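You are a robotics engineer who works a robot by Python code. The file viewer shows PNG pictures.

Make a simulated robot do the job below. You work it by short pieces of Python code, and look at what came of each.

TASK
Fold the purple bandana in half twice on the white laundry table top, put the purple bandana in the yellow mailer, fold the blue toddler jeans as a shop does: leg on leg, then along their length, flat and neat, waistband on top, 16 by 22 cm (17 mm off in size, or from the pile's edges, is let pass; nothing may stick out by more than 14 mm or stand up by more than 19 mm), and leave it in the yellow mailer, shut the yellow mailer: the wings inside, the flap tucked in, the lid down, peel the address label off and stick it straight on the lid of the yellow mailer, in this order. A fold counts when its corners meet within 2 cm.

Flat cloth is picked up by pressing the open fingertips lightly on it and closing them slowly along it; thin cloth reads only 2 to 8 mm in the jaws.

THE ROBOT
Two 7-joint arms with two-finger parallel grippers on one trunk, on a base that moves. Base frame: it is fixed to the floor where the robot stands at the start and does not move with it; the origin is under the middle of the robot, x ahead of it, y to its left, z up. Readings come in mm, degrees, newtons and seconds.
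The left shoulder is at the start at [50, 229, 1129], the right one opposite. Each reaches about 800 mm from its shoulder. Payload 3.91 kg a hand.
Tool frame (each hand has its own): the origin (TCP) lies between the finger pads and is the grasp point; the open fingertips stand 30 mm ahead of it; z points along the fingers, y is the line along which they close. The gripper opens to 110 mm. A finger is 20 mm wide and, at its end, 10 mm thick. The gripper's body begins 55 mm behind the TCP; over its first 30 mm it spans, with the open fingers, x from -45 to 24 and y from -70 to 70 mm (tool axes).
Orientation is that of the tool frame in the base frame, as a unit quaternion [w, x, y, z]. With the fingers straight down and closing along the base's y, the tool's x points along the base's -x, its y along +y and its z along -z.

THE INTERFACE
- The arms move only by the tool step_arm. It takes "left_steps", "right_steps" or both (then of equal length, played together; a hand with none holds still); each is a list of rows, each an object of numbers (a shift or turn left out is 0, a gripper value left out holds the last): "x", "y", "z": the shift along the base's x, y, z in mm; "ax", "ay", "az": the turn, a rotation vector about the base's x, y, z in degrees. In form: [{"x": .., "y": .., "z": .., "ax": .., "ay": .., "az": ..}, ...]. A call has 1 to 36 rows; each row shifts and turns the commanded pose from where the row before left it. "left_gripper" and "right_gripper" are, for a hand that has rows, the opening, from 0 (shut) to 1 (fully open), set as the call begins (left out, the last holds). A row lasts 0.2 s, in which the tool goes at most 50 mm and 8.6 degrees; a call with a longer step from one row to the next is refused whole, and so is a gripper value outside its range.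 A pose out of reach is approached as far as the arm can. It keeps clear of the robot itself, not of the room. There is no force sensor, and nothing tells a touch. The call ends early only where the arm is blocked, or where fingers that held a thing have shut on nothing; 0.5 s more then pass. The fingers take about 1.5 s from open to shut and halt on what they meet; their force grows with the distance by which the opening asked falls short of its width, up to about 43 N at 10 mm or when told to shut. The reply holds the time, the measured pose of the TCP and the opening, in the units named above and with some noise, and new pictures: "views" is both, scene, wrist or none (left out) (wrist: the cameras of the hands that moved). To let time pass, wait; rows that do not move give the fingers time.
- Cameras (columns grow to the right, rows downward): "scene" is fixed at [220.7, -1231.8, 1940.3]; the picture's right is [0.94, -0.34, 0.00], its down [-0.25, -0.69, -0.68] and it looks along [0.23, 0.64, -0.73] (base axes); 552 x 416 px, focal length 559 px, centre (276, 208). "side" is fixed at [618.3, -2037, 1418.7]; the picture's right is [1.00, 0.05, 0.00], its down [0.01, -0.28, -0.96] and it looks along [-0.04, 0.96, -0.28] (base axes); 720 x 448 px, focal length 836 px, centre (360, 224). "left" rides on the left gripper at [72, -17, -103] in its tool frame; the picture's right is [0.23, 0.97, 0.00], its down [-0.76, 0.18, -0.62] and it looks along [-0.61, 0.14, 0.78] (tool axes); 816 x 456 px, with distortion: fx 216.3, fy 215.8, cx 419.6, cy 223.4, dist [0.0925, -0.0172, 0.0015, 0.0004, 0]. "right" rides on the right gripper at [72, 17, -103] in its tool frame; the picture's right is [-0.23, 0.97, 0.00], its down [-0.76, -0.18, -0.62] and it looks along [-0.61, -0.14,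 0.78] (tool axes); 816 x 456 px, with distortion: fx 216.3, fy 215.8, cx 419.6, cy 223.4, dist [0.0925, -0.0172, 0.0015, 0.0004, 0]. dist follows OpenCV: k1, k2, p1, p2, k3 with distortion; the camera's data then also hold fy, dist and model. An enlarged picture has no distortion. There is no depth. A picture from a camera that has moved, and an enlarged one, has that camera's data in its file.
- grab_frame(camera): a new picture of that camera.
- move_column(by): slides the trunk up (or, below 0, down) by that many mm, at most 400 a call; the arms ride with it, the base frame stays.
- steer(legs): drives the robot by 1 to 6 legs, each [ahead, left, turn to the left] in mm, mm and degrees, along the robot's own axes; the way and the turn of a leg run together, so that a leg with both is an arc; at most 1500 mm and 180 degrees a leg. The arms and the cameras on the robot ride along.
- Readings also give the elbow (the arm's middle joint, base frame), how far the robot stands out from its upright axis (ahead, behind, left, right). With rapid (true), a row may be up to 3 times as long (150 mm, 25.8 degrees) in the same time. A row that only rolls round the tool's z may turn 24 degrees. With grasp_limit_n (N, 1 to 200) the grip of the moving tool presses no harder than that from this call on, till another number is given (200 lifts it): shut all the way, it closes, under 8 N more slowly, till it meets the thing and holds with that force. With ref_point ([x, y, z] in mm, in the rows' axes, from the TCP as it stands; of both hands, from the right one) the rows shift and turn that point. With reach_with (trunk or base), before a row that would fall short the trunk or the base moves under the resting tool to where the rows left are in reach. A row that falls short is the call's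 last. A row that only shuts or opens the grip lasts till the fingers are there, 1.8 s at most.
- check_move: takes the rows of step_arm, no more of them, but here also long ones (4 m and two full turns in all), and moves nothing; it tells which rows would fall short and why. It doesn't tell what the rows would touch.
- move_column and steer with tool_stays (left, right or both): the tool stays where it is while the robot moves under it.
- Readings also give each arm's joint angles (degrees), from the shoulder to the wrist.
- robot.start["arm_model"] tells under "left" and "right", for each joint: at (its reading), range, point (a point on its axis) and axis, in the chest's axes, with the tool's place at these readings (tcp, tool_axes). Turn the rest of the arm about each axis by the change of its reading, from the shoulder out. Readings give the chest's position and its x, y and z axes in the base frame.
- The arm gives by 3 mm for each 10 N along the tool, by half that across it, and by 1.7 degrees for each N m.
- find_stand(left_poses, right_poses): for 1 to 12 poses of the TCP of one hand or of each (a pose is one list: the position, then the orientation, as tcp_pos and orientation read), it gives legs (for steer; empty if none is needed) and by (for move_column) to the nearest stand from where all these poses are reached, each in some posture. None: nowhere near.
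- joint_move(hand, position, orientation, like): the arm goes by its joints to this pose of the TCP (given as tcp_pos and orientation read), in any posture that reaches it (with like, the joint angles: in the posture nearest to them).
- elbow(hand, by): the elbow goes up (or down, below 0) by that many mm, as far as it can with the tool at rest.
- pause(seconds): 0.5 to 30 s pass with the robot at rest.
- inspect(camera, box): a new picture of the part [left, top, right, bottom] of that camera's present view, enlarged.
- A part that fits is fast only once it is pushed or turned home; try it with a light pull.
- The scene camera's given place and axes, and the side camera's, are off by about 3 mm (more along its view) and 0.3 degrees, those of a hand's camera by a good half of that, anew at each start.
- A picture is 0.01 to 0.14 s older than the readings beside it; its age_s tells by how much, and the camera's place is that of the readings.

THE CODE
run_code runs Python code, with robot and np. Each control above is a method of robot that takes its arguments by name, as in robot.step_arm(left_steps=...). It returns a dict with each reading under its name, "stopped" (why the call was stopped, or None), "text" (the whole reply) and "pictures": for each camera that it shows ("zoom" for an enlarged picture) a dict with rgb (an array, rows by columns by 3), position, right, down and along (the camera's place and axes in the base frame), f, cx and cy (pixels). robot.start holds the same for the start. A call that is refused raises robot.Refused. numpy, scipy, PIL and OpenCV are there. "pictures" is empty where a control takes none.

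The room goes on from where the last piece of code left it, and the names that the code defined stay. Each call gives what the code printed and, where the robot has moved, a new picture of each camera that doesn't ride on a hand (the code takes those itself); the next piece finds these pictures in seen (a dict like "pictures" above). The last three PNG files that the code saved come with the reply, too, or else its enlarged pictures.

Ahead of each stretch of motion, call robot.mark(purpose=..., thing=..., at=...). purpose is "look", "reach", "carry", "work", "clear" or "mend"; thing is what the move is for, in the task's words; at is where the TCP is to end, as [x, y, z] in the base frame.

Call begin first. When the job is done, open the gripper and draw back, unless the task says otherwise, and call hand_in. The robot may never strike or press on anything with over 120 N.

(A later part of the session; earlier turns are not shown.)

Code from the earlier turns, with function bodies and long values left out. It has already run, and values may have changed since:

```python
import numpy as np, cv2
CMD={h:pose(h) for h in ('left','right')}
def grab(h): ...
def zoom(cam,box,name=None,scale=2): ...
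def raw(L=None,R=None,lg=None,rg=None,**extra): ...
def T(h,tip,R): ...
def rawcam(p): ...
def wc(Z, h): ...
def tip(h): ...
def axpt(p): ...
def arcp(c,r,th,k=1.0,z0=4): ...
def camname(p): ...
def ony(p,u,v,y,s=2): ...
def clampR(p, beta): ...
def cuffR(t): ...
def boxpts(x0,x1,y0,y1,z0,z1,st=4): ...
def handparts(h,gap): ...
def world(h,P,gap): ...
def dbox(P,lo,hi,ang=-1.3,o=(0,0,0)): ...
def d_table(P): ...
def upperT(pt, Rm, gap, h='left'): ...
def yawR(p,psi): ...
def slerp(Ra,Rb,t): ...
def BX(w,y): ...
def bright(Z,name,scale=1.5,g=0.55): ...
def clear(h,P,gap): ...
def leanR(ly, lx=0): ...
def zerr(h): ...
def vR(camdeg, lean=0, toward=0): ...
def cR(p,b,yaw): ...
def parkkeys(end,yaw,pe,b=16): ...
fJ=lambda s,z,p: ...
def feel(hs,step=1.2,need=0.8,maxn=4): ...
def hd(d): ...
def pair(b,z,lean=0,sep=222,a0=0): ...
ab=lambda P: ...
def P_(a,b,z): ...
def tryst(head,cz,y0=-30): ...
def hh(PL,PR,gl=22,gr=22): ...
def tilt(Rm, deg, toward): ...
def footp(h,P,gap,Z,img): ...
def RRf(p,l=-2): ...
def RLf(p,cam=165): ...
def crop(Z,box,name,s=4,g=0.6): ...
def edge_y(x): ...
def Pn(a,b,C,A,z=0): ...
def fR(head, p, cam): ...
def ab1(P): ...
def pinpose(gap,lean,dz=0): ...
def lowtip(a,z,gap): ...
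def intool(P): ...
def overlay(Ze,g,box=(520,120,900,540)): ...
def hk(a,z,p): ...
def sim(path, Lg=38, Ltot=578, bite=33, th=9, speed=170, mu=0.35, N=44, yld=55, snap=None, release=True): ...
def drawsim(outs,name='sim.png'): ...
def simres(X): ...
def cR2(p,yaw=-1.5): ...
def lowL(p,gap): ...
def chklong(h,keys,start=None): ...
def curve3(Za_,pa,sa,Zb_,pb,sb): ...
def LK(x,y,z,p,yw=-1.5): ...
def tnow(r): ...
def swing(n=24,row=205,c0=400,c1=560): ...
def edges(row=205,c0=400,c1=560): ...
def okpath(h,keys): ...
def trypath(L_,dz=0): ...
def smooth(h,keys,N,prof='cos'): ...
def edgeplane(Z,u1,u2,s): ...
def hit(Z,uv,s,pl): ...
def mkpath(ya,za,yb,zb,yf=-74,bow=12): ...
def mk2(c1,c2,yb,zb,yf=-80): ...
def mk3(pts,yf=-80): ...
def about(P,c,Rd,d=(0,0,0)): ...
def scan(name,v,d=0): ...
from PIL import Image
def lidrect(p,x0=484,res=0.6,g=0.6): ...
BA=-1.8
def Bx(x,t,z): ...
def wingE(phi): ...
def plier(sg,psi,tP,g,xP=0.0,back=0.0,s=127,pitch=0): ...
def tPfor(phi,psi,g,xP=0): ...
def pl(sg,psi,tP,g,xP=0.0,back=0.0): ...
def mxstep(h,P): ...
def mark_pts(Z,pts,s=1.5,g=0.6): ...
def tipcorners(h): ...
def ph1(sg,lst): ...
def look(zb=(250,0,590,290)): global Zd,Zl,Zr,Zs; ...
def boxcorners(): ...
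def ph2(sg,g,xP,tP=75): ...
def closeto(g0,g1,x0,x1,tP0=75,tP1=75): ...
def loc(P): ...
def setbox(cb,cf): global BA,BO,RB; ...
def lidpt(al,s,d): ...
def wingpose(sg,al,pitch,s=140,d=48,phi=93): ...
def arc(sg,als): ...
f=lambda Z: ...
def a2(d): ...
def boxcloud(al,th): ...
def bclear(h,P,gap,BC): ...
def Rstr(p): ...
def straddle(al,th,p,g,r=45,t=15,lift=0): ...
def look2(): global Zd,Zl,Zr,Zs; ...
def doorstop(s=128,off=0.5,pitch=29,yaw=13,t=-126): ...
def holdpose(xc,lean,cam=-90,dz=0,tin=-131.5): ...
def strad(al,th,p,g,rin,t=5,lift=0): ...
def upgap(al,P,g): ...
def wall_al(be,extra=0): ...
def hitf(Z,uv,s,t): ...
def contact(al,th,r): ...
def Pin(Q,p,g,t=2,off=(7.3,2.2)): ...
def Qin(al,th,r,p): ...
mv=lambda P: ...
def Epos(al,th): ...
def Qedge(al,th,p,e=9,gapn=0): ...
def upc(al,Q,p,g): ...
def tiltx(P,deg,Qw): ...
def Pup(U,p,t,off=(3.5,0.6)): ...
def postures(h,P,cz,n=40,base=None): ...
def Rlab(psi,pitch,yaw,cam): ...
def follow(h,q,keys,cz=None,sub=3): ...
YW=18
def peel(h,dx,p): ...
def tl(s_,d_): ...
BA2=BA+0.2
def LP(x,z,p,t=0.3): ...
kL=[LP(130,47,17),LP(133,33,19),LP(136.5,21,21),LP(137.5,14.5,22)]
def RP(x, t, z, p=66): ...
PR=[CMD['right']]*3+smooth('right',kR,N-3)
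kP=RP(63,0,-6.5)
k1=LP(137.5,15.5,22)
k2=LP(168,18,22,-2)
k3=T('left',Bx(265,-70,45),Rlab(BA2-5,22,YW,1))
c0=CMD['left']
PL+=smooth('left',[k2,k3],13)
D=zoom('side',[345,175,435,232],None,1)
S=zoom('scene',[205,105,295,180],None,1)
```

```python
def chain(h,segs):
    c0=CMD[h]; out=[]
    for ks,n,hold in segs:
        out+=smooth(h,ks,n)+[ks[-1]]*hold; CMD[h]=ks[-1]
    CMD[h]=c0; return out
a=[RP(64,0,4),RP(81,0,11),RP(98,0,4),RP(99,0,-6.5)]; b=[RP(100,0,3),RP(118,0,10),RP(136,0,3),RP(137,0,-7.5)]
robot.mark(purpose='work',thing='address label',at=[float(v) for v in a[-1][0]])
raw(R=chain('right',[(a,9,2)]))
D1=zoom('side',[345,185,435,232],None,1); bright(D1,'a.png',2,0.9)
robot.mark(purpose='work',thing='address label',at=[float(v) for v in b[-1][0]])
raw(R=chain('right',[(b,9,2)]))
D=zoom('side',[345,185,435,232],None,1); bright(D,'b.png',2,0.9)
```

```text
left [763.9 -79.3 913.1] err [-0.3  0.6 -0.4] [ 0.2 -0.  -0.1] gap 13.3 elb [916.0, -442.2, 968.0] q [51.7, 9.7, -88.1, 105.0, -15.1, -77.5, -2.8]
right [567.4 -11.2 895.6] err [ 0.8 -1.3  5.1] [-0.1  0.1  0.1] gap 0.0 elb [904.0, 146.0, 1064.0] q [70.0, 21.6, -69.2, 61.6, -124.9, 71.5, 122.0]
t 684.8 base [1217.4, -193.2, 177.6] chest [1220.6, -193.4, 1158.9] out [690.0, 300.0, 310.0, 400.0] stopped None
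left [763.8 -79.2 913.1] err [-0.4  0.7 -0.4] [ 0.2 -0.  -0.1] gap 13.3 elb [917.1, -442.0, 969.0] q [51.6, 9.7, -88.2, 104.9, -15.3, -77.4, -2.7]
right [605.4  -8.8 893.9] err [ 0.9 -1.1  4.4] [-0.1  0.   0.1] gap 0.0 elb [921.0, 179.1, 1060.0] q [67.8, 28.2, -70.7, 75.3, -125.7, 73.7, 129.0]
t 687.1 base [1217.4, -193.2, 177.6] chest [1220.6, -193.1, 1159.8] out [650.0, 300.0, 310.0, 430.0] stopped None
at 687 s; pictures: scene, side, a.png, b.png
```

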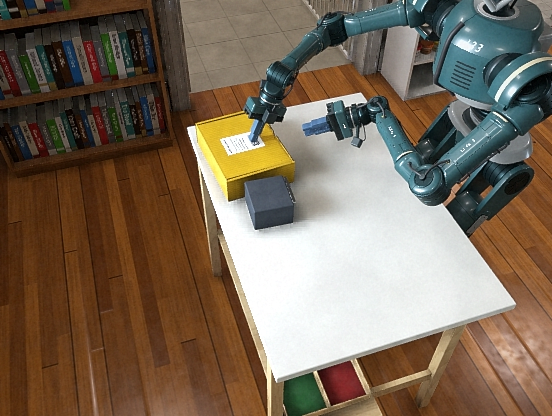

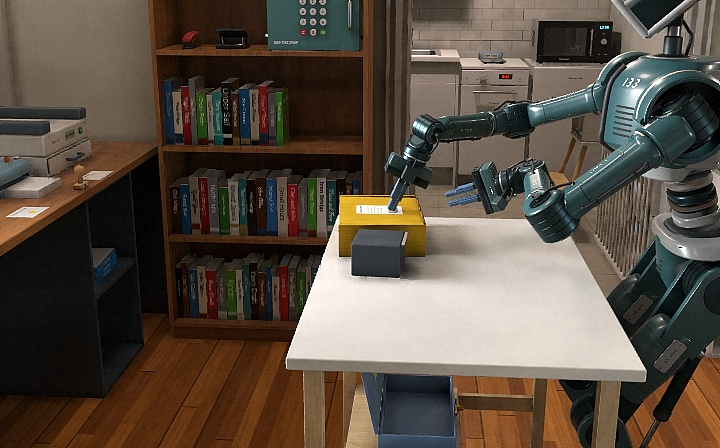

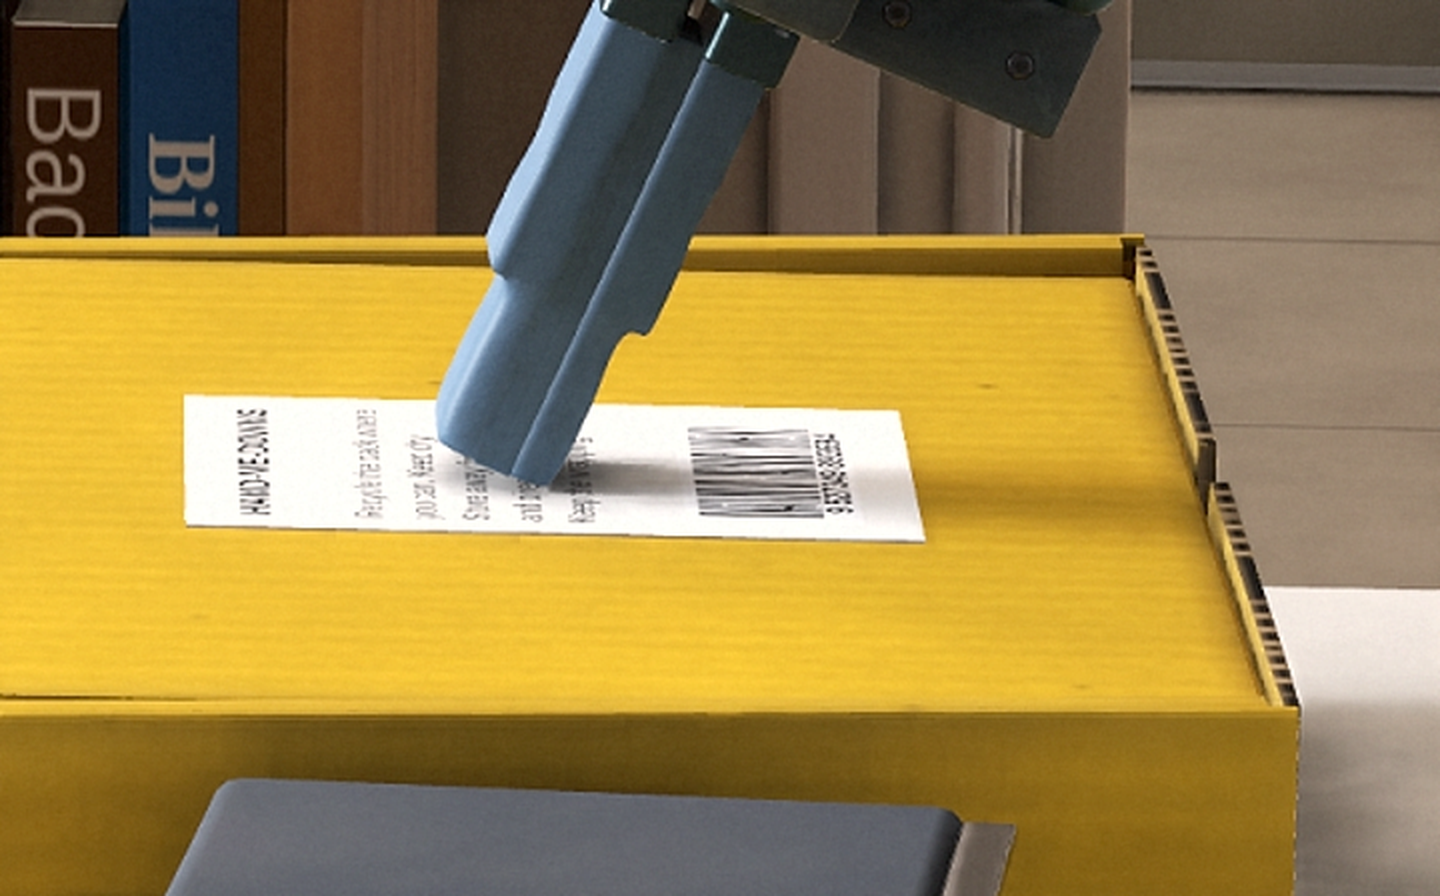

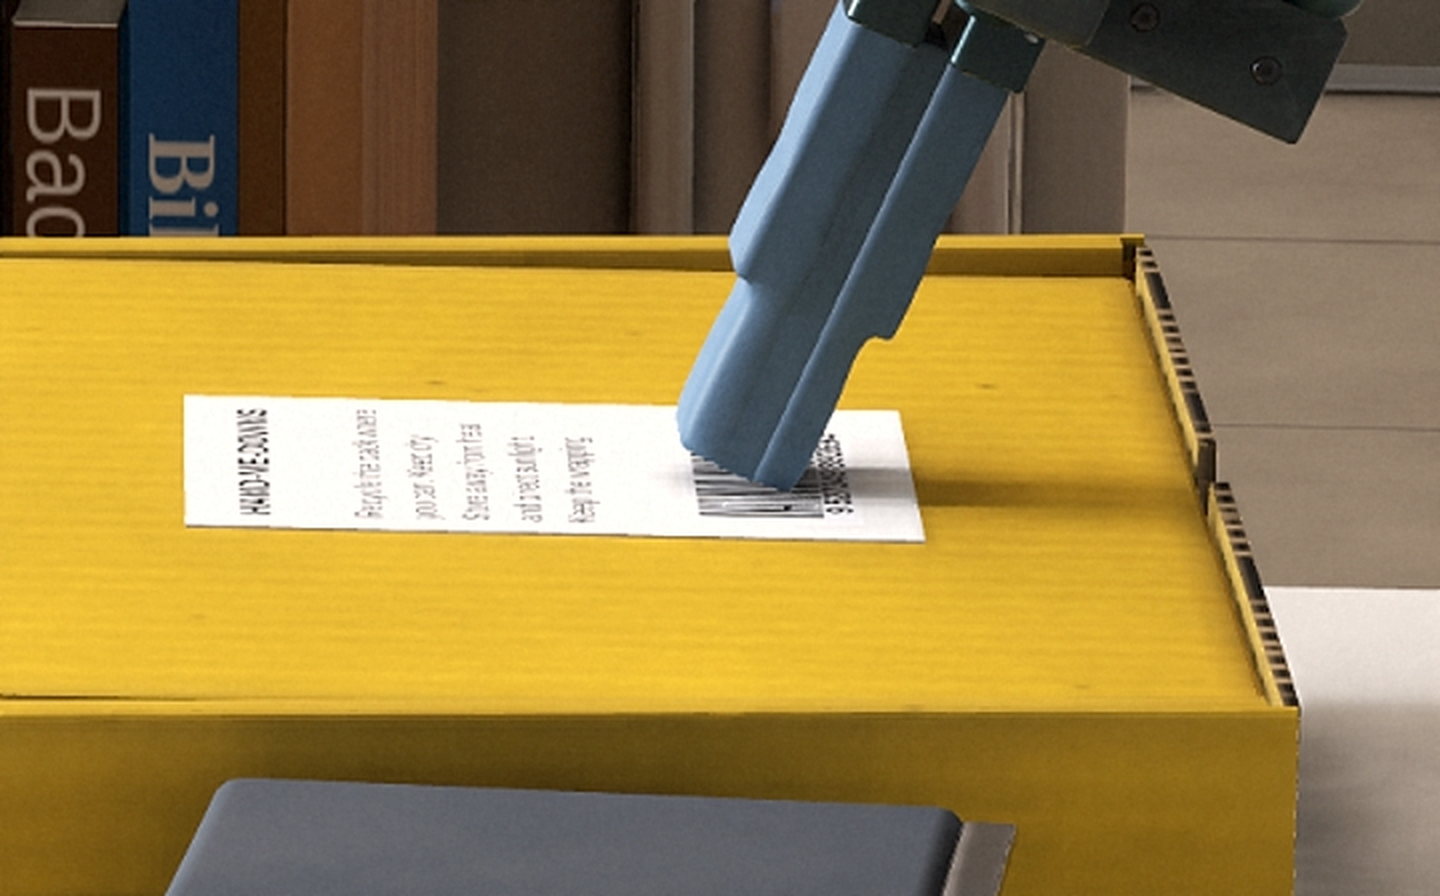

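```python
kp_=RP(137,0,-9.5); ku=RP(141,2,26)
PR=chain('right',[([kp_],2,1),([RP(137.5,0,3),ku],6,0)])
raw(R=PR)
Rf=T('right',Bx(255,70,115),Rstr(66)); Lfin=T('left',Bx(290,-185,95),Rlab(BA2-10,25,YW,1))
print(okpath('right',[Rf])[:60],okpath('left',[Lfin])[:60],hh(Lfin,Rf,110,110))
robot.mark(purpose='clear',thing='yellow mailer',at=[float(v) for v in Rf[0]])
raw(L=smooth('left',[Lfin],11),R=smooth('right',[Rf],11),lg=110,rg=110)
robot.pause(seconds=3)
D=zoom('side',[332,185,442,285],None,1); bright(D,'b.png',2,0.85)
S=zoom('scene',[185,100,315,235],None,1); bright(S,'a.png',2,0.9)
Zr=wc(grab('right'),'right'); Zl=wc(grab('left'),'left'); Image.fromarray(np.hstack([Zl['rgb'],Zr['rgb']]).astype(np.uint8)).save('c.png')
```

```text
left [763.3 -79.1 913.2] err [-0.9  0.8 -0.3] [ 0.2 -0.  -0.1] gap 13.3 elb [917.1, -442.0, 969.0] q [51.7, 9.7, -88.2, 105.0, -15.2, -77.4, -2.7]
right [609.1  -6.3 922.8] err [ 0.7 -0.9 -0.2] [ 0.  -0.2  0.1] gap 0.0 elb [920.1, 185.1, 1070.9] q [70.0, 29.4, -69.5, 77.9, -124.0, 77.5, 129.2]
t 689.1 base [1217.4, -193.2, 177.6] chest [1219.8, -193.2, 1160.0] out [650.0, 300.0, 310.0, 440.0] stopped None
every row is in reach every row is in reach (201, 'f+', 'back')
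left [ 794.9 -195.4  964.6] err [ 0.4  0.  -0.3] [-0.1 -0.1  0.1] gap 109.8 elb [935.1, -569.8, 1007.9] q [54.9, 34.6, -83.9, 132.5, -3.8, -75.7, -7.8]
right [ 730.6   69.5 1007.7] err [ 0.9 -0.5 -0.8] [-0.1 -0.2  0.3] gap 110.2 elb [1004.1, 288.2, 1103.0] q [70.1, 54.6, -61.1, 112.0, -113.5, 89.1, 135.3]
t 694.1 base [1217.4, -193.2, 177.6] chest [1219.8, -193.2, 1159.9] out [570.0, 300.0, 450.0, 540.0] stopped None
at 697 s; pictures: scene, side, b.png, a.png, c.png
```

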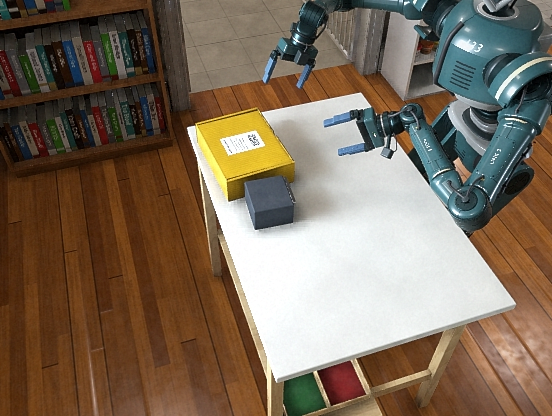

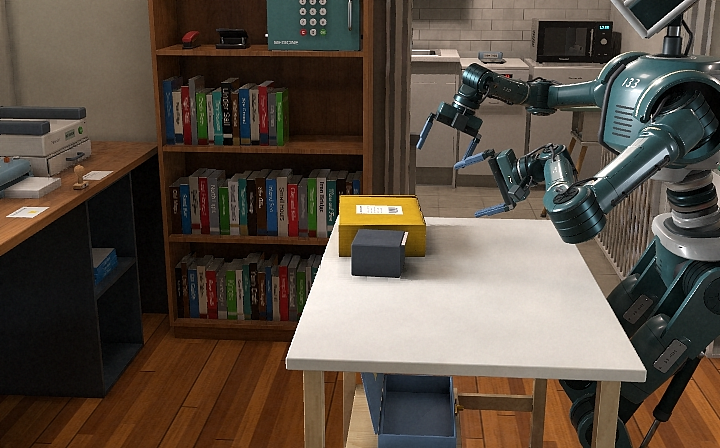

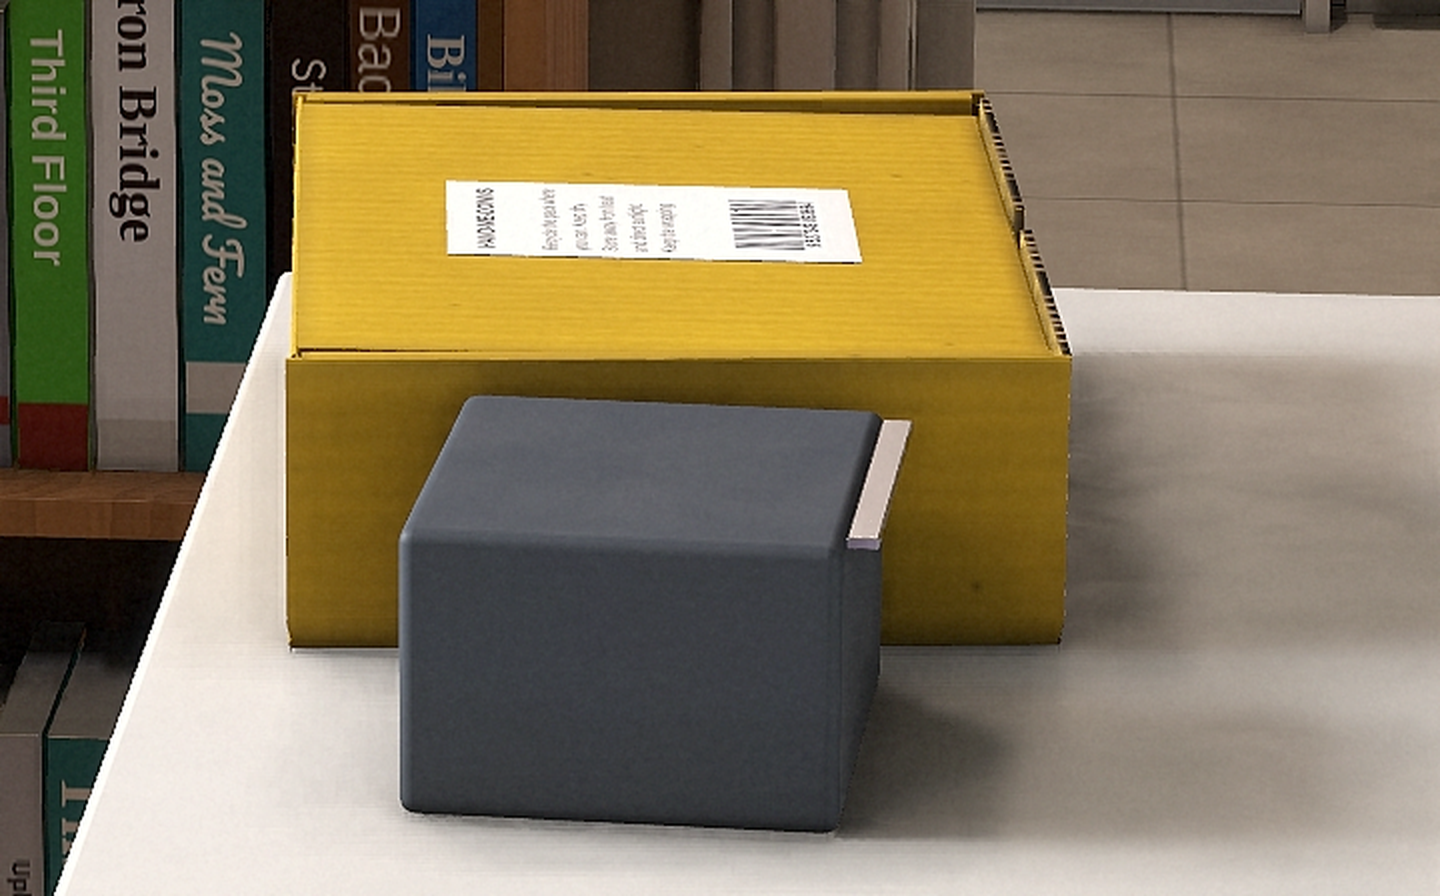

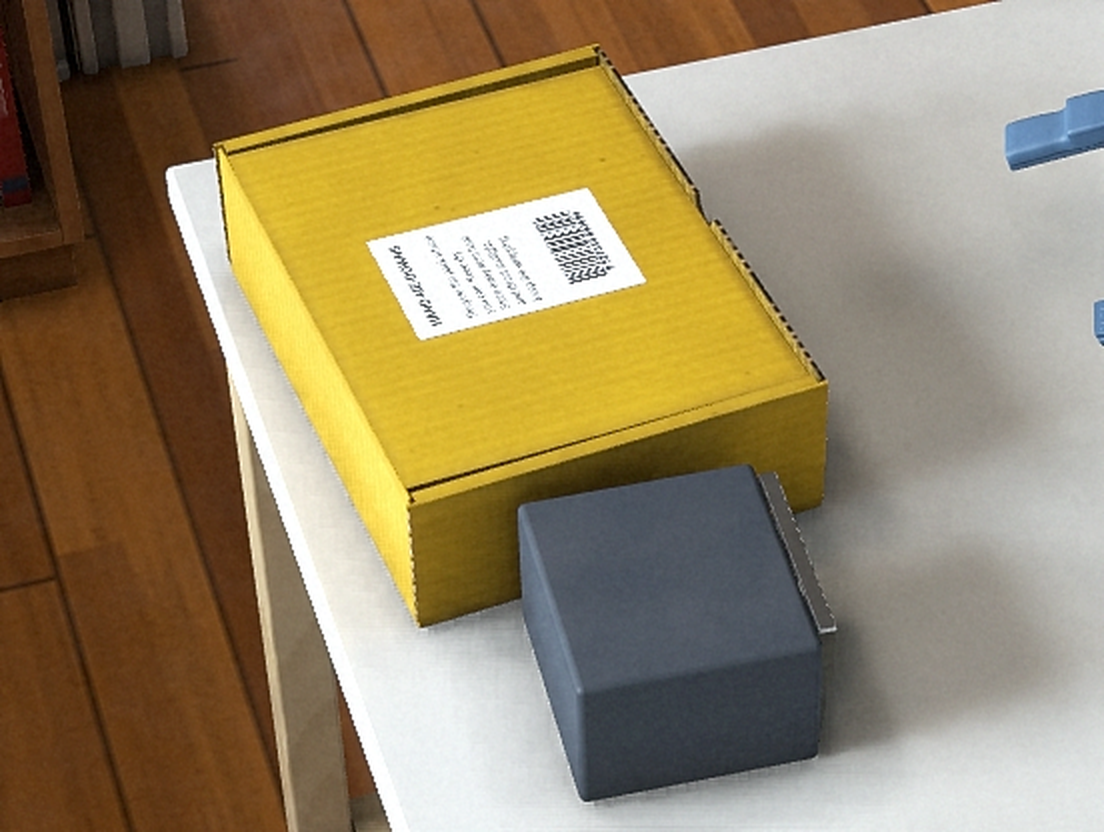

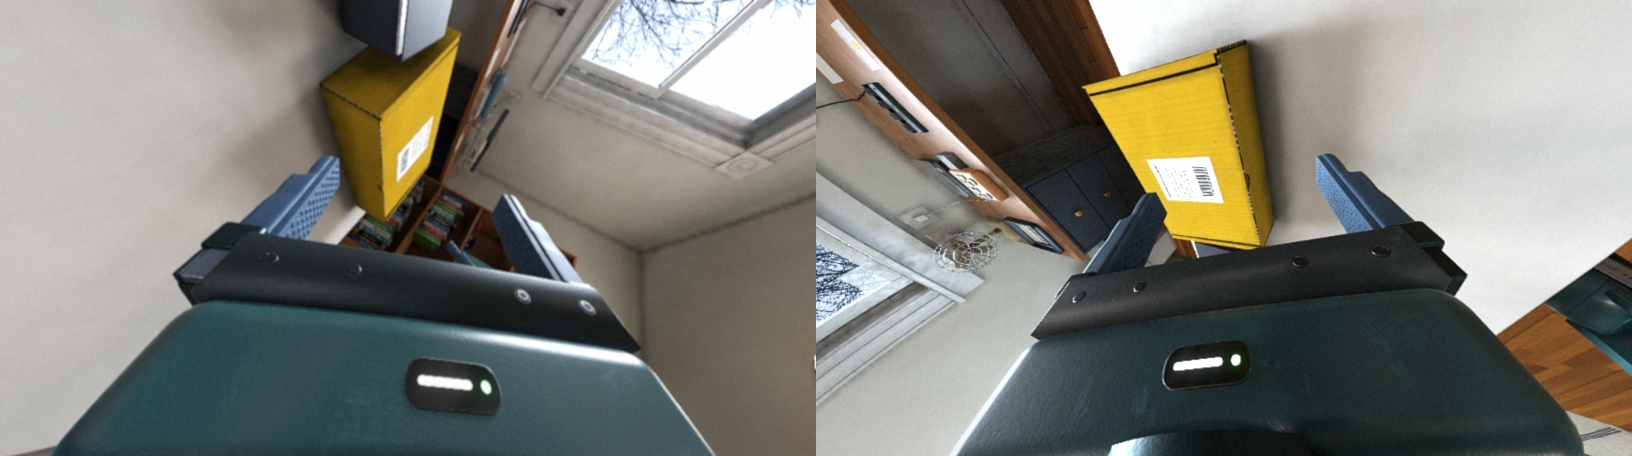

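```python
P_={}
for nm,s_,d_ in (('l r+',(367,241),(445,180)),('l f+',(588,187),(848,190)),('l f-',(646,282),(863,263)),('l r-',(420,339),(448,254)),('b r-',(411,505),(287,361)),('b f-',(827,382),(1071,357)),('b r+',(215,144),(293,92)),('b f+',(598,44),(985,91)),('lid f+',(600,66),(978,115))):
    X,e=tl(s_,d_); P_[nm]=X; print(nm,X,e)
ang=lambda v: np.degrees(np.arctan2(v[1],v[0]))
la=ang(P_['l f+']+P_['l f-']-P_['l r+']-P_['l r-']); ba=ang(P_['b f+']+P_['b f-']-P_['b r+']-P_['b r-'])
lc=np.mean([P_[k] for k in P_ if k[:2]=='l '],0); bc=np.mean([P_[k] for k in P_ if k[:2]=='b '],0)
print('label-box angle',round(la-ba,2),'offset',(lc-bc).round(1),'box centre',Bx(*bc).round(1),'box angle',round(BA+ba,1))
```

```text
l r+ [41.7 39.1  0.2] [0.3, 0.3]
l f+ [156.6  39.4  -3.2] [0.1, 0.1]
l f- [156.  -36.8  -3.4] [0.2, 0.2]
l r- [ 41.7 -35.9  -0.7] [0.0, 0.0]
b r- [  -0.6 -139.2   -0.3] [0.6, 0.6]
b f- [ 204.9 -137.5   -0.6] [0.1, 0.1]
b r+ [ -3.1 138.1   0.6] [0.2, 0.2]
b f+ [203.1 140.8  -0.5] [0.2, 0.2]
lid f+ [199.9 129.3  -5.1] [0.6, 0.6]
label-box angle -0.76 offset [-2.1  0.9 -1.6] box centre [566.6 -11.  858.3] box angle 4.1
at 697 s; pictures: none, as the robot has not moved
```

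Request:
hand_in()

```text
Handed in.
```

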